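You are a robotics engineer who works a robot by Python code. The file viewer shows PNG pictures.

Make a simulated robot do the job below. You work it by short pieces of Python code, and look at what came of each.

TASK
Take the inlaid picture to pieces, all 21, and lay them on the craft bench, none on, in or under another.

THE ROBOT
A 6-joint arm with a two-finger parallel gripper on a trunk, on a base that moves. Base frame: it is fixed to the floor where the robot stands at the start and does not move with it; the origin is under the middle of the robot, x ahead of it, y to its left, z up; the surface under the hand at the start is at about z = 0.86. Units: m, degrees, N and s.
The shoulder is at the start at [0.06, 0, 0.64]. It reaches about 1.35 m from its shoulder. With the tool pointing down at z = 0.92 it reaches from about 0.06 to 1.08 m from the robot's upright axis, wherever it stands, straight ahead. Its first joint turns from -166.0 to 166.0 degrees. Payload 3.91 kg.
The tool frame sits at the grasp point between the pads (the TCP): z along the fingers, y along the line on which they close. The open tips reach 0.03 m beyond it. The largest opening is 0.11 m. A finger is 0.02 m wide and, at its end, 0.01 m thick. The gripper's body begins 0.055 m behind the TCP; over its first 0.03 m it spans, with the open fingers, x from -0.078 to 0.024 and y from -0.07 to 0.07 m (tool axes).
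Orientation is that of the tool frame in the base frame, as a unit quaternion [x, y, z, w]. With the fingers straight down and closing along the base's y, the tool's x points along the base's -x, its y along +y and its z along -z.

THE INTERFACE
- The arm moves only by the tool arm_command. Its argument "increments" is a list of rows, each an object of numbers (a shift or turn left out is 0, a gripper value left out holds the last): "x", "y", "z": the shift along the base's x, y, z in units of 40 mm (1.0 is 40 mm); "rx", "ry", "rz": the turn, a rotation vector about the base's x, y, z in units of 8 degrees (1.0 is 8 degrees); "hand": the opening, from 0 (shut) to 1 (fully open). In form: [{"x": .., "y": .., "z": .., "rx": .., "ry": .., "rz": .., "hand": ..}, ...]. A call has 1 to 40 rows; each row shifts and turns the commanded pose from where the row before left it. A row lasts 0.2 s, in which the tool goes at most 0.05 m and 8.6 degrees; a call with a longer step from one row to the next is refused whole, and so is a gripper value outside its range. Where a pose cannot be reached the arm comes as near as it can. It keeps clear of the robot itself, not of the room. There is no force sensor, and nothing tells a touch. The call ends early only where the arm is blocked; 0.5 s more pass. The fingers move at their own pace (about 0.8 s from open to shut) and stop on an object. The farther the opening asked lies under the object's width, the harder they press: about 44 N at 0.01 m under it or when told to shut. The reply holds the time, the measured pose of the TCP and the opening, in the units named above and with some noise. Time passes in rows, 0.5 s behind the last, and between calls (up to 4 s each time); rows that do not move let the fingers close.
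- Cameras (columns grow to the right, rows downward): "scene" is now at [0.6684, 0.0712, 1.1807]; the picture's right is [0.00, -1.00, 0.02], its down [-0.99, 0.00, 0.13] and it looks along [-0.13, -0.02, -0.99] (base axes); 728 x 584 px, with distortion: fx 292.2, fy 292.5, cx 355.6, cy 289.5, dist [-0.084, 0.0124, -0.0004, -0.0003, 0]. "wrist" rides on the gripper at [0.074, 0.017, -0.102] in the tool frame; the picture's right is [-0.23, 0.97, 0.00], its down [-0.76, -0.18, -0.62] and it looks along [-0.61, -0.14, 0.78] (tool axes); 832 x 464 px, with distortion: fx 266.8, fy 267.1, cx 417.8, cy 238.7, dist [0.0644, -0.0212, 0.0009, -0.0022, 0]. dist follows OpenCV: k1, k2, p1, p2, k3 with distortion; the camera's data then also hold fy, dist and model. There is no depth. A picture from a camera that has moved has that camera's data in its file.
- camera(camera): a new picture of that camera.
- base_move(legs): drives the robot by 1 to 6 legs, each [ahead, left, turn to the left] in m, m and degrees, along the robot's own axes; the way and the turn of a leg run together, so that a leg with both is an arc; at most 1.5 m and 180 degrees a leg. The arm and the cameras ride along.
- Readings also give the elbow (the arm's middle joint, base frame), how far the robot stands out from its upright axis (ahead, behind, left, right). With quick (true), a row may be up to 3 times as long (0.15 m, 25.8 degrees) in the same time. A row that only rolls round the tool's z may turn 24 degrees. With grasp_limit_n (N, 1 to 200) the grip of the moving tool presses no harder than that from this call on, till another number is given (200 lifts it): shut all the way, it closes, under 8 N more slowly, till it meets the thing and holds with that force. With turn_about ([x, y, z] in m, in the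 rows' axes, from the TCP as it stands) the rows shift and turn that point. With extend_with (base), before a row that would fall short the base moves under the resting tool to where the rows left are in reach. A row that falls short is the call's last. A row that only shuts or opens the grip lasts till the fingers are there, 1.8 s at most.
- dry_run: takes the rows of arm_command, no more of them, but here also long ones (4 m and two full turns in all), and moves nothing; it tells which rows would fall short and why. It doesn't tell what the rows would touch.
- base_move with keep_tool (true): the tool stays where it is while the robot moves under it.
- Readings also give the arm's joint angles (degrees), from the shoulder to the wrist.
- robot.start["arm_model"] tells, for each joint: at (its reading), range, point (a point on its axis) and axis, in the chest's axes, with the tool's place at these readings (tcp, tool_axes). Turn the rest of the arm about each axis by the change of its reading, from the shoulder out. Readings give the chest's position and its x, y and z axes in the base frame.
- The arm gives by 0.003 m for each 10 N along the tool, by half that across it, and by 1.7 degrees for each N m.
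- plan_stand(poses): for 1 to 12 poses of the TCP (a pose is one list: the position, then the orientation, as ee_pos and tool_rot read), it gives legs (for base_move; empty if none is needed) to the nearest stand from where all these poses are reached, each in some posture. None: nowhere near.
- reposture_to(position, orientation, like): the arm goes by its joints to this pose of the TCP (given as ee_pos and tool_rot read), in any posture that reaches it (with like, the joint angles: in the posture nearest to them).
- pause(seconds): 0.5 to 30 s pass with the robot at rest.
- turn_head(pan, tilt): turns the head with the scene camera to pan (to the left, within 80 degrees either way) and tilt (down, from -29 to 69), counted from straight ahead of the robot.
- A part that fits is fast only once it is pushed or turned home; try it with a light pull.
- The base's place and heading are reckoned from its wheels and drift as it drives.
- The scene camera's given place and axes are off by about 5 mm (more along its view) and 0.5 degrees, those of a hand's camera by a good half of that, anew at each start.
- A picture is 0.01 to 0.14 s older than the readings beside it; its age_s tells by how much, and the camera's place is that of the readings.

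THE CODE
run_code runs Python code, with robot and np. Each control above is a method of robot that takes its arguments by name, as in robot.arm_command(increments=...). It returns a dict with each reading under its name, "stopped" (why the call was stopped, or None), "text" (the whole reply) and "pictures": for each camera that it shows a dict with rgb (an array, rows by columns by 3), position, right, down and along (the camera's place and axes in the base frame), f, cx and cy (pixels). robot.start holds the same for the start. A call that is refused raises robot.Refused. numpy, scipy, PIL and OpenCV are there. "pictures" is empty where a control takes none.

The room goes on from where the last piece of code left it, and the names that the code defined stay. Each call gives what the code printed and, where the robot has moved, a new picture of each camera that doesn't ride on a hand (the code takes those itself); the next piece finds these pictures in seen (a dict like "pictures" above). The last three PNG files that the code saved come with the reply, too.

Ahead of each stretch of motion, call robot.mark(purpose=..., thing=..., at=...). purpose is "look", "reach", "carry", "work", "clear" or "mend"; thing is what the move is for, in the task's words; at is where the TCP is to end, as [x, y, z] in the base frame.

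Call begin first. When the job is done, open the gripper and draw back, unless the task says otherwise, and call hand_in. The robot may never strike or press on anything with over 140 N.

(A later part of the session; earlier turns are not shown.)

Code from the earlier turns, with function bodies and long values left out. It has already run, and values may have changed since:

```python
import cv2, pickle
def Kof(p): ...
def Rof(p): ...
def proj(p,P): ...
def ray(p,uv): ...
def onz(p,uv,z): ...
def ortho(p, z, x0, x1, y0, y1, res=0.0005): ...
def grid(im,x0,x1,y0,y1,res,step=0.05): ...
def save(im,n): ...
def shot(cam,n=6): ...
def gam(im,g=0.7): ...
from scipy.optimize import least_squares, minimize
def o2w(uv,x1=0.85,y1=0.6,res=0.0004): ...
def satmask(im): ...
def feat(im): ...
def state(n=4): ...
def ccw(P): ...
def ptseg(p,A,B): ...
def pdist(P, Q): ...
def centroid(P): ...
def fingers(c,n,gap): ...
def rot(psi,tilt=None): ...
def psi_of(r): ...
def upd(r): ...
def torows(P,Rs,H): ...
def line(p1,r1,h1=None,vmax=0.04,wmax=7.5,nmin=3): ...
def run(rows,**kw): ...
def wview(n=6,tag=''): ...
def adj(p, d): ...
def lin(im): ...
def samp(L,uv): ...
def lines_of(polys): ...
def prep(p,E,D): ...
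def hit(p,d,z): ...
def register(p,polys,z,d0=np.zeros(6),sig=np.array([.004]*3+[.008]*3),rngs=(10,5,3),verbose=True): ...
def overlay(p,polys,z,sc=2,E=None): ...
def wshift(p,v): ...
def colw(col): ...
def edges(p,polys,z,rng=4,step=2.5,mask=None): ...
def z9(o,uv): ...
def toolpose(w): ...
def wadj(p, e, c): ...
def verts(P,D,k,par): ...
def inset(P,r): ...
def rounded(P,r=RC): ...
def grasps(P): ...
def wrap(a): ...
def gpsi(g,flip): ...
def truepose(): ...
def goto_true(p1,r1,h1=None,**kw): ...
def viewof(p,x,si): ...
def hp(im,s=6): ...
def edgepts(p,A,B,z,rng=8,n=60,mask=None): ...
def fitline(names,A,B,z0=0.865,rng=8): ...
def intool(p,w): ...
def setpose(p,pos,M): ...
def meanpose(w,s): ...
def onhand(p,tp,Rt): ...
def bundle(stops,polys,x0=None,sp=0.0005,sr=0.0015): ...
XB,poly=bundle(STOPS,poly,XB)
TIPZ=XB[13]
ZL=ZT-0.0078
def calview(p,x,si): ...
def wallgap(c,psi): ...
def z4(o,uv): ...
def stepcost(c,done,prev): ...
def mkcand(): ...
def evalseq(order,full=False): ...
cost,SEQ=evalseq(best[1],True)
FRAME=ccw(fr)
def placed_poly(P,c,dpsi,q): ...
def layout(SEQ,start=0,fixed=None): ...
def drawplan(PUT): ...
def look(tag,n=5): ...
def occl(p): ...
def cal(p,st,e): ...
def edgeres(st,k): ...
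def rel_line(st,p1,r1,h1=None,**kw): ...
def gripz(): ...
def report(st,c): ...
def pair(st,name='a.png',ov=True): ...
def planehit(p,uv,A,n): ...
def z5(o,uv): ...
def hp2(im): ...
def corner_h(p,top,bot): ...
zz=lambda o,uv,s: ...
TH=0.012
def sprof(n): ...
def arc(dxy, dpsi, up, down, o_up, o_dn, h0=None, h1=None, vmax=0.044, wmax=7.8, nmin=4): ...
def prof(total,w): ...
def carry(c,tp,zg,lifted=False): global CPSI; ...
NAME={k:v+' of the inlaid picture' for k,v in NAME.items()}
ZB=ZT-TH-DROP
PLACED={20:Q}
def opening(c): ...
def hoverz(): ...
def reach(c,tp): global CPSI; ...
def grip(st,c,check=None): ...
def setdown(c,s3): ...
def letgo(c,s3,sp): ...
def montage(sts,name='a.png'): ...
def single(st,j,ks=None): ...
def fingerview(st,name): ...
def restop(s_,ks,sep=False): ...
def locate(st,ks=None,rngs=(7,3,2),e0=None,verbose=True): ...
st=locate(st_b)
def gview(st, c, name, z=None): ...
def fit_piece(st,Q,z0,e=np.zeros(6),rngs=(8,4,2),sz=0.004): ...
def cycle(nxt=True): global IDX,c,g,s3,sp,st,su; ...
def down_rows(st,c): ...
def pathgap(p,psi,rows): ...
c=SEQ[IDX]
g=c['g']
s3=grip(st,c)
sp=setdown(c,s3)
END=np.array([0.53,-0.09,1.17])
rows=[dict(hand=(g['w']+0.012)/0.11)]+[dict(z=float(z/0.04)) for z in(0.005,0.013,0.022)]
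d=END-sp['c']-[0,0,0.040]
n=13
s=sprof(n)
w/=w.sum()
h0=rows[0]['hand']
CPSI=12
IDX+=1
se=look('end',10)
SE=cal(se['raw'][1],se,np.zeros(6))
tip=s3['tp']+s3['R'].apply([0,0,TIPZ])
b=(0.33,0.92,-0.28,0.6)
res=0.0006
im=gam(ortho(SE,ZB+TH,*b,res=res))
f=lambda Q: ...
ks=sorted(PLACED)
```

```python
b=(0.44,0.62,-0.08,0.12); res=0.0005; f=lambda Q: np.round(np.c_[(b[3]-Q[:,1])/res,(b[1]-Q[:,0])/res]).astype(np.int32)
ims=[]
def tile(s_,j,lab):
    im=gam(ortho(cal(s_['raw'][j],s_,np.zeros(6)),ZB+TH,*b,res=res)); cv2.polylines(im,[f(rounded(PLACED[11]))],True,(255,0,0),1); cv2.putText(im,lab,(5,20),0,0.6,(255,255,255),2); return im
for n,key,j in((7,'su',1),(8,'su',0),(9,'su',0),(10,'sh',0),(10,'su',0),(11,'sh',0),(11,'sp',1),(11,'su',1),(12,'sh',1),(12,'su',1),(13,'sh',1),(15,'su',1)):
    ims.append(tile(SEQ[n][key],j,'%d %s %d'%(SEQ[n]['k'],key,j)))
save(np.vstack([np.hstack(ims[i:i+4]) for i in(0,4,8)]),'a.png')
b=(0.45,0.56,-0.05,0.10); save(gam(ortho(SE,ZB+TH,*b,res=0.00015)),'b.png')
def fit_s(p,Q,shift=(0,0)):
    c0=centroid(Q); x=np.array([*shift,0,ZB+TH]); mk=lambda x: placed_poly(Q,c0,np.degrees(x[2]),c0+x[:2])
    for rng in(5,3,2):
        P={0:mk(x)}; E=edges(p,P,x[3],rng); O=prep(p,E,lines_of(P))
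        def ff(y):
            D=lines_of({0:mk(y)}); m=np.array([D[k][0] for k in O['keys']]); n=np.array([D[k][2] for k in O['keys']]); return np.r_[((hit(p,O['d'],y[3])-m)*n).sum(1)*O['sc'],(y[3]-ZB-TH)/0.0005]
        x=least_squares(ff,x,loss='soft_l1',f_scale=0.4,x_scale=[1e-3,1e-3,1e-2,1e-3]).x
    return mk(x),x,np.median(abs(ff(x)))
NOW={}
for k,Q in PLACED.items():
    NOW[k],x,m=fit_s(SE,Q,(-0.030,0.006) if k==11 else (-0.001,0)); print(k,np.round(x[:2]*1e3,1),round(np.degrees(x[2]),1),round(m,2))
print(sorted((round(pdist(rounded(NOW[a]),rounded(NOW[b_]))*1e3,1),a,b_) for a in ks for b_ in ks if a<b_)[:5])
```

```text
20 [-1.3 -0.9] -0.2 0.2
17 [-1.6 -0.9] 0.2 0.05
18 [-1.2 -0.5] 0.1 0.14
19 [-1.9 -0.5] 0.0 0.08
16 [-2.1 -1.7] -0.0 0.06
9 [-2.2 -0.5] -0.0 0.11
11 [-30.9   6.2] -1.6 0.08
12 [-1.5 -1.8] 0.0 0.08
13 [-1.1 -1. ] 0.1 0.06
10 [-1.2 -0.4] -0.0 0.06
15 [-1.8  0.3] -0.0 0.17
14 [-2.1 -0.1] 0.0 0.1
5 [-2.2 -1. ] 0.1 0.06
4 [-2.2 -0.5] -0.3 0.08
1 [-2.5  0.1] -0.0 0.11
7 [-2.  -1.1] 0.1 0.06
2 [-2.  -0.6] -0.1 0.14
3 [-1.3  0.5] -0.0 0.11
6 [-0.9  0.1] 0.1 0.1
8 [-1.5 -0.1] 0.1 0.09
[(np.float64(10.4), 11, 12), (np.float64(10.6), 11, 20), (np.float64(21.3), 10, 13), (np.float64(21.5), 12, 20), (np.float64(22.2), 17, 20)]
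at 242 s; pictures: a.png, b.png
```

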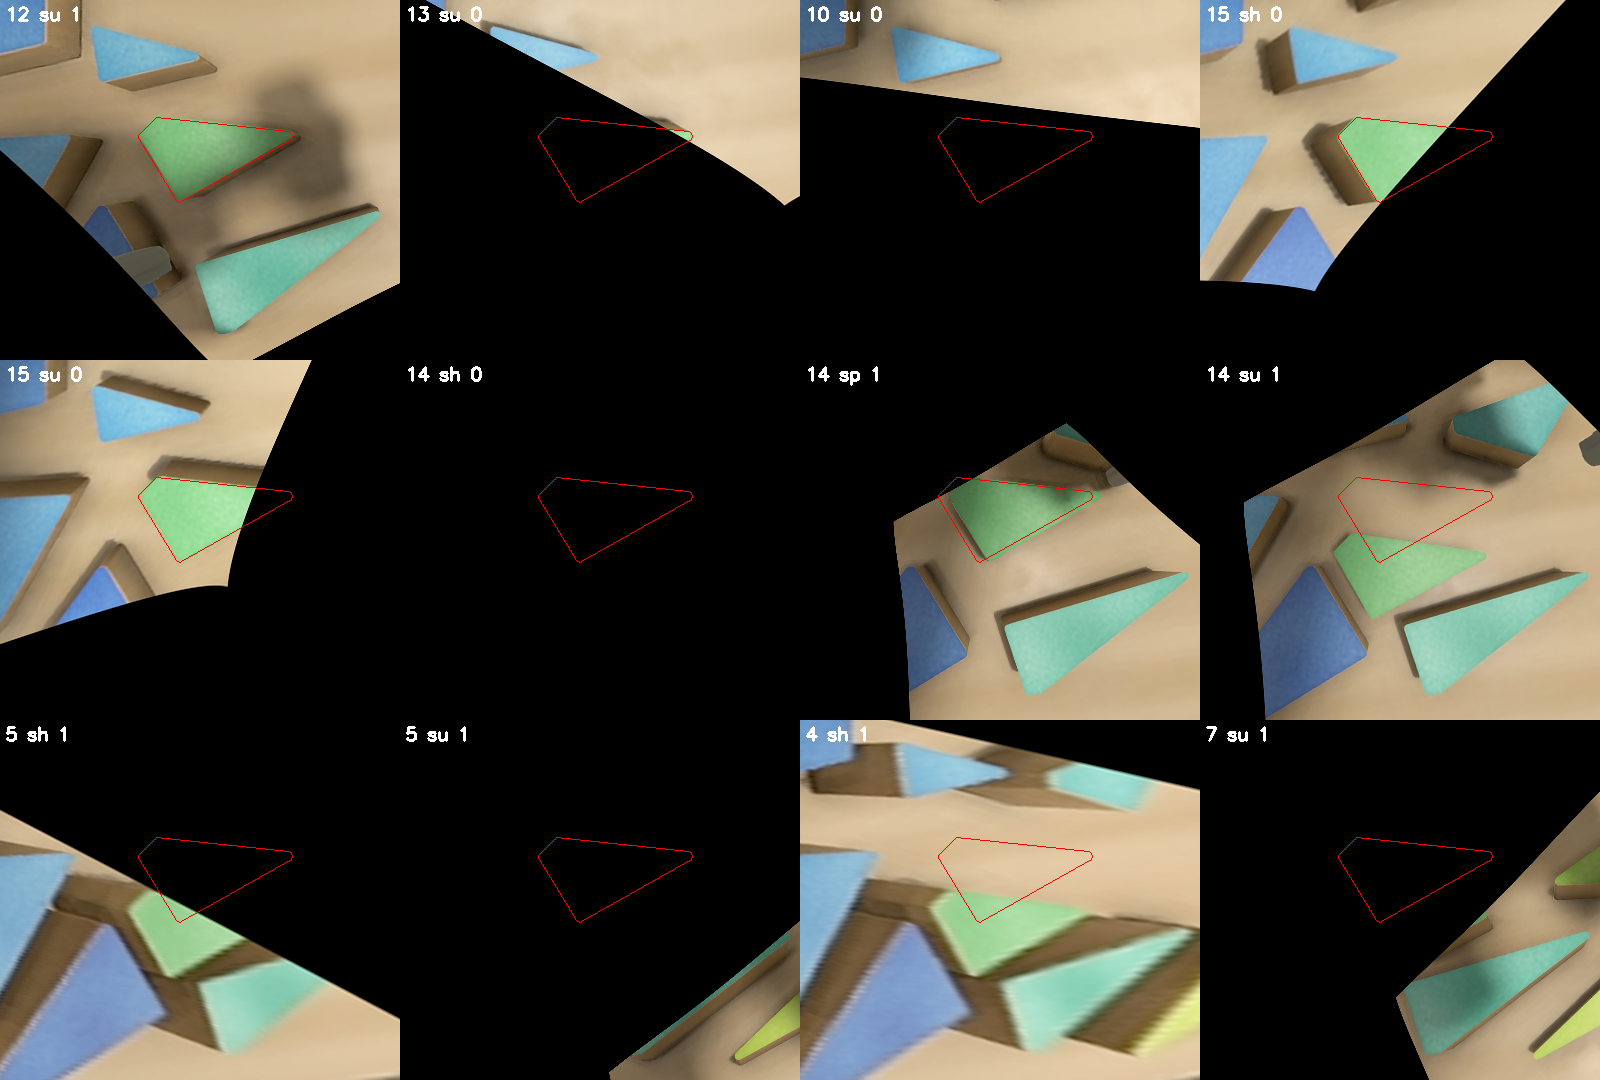

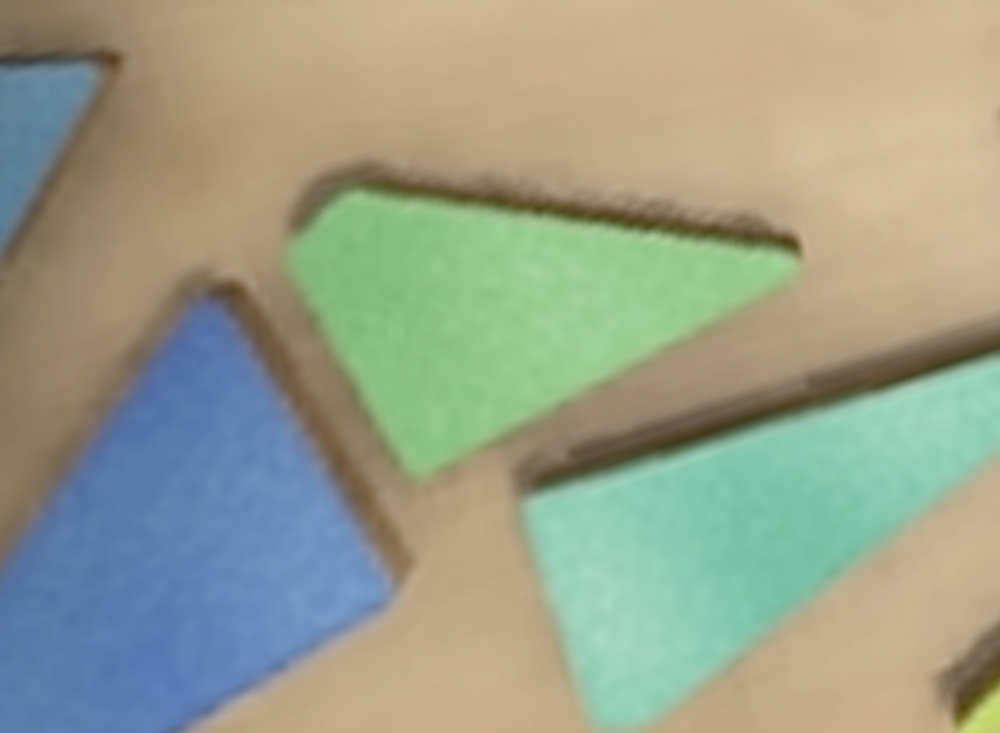

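```python
def crop(s_,j,u,v,w=90,h=70): return cv2.resize(gam(s_['raw'][j]['rgb'][v:v+h,u:u+w],0.6),(w*5,h*5),interpolation=cv2.INTER_CUBIC)
A=[crop(SEQ[14]['sh'],1,520,280),crop(SEQ[14]['s3'],1,420,290),crop(SEQ[4]['sh'],1,470,100),crop(SEQ[13]['sh'],1,520,340)]
B=[crop(SEQ[17]['s3'],0,300,20),crop(SEQ[2]['sh'],0,410,0),crop(SEQ[14]['s3'],0,330,110),crop(SEQ[11]['sh'],1,150,10)]
save(np.vstack([np.hstack(A),np.hstack(B)]),'a.png')
b=(0.36,0.82,0.15,0.54); res=0.0006; f=lambda Q: np.round(np.c_[(b[3]-Q[:,1])/res,(b[1]-Q[:,0])/res]).astype(np.int32)
im=gam(ortho(SE,ZL,*b,res=res))
cv2.polylines(im,[f(FRAME)],True,(255,0,0),1)
for k,P in poly.items(): cv2.polylines(im,[f(rounded(P))],True,(0,0,255),1); cv2.putText(im,str(k),tuple((f(centroid(P)[None])[0]+[-8,5]).tolist()),0,0.45,(0,0,0),1)
save(im,'b.png')
```

```text
at 242 s; pictures: a.png, b.png
```

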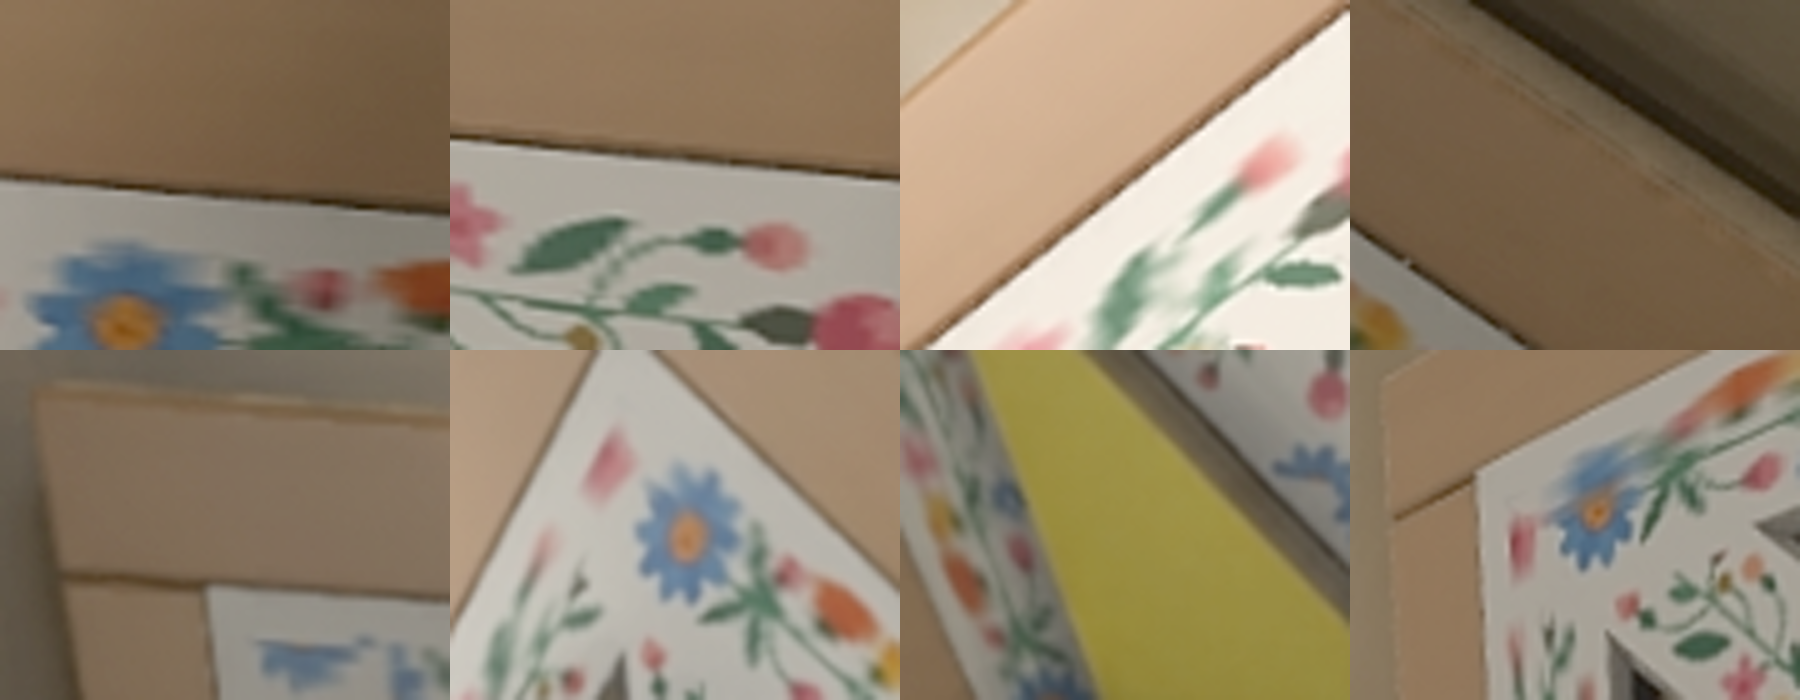

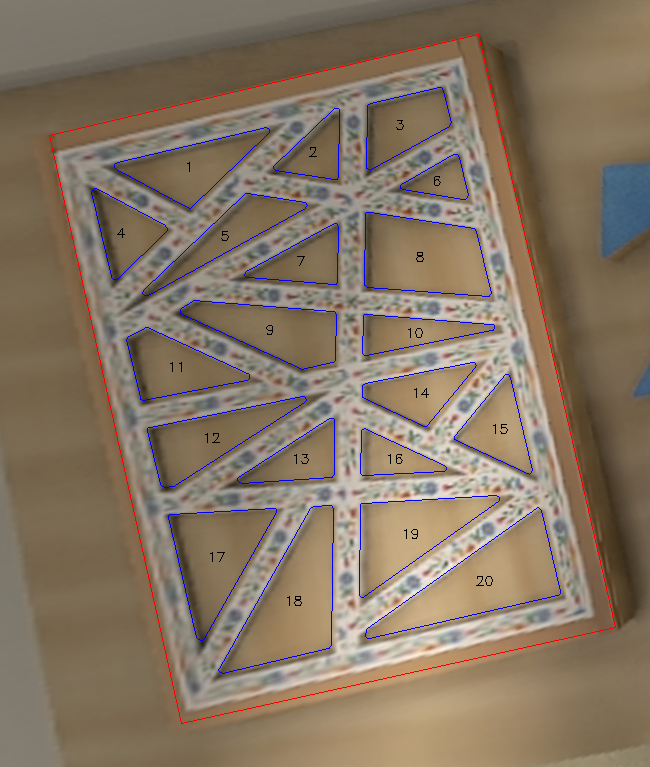

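Request:
hand_in()

```text
Handed in.
```

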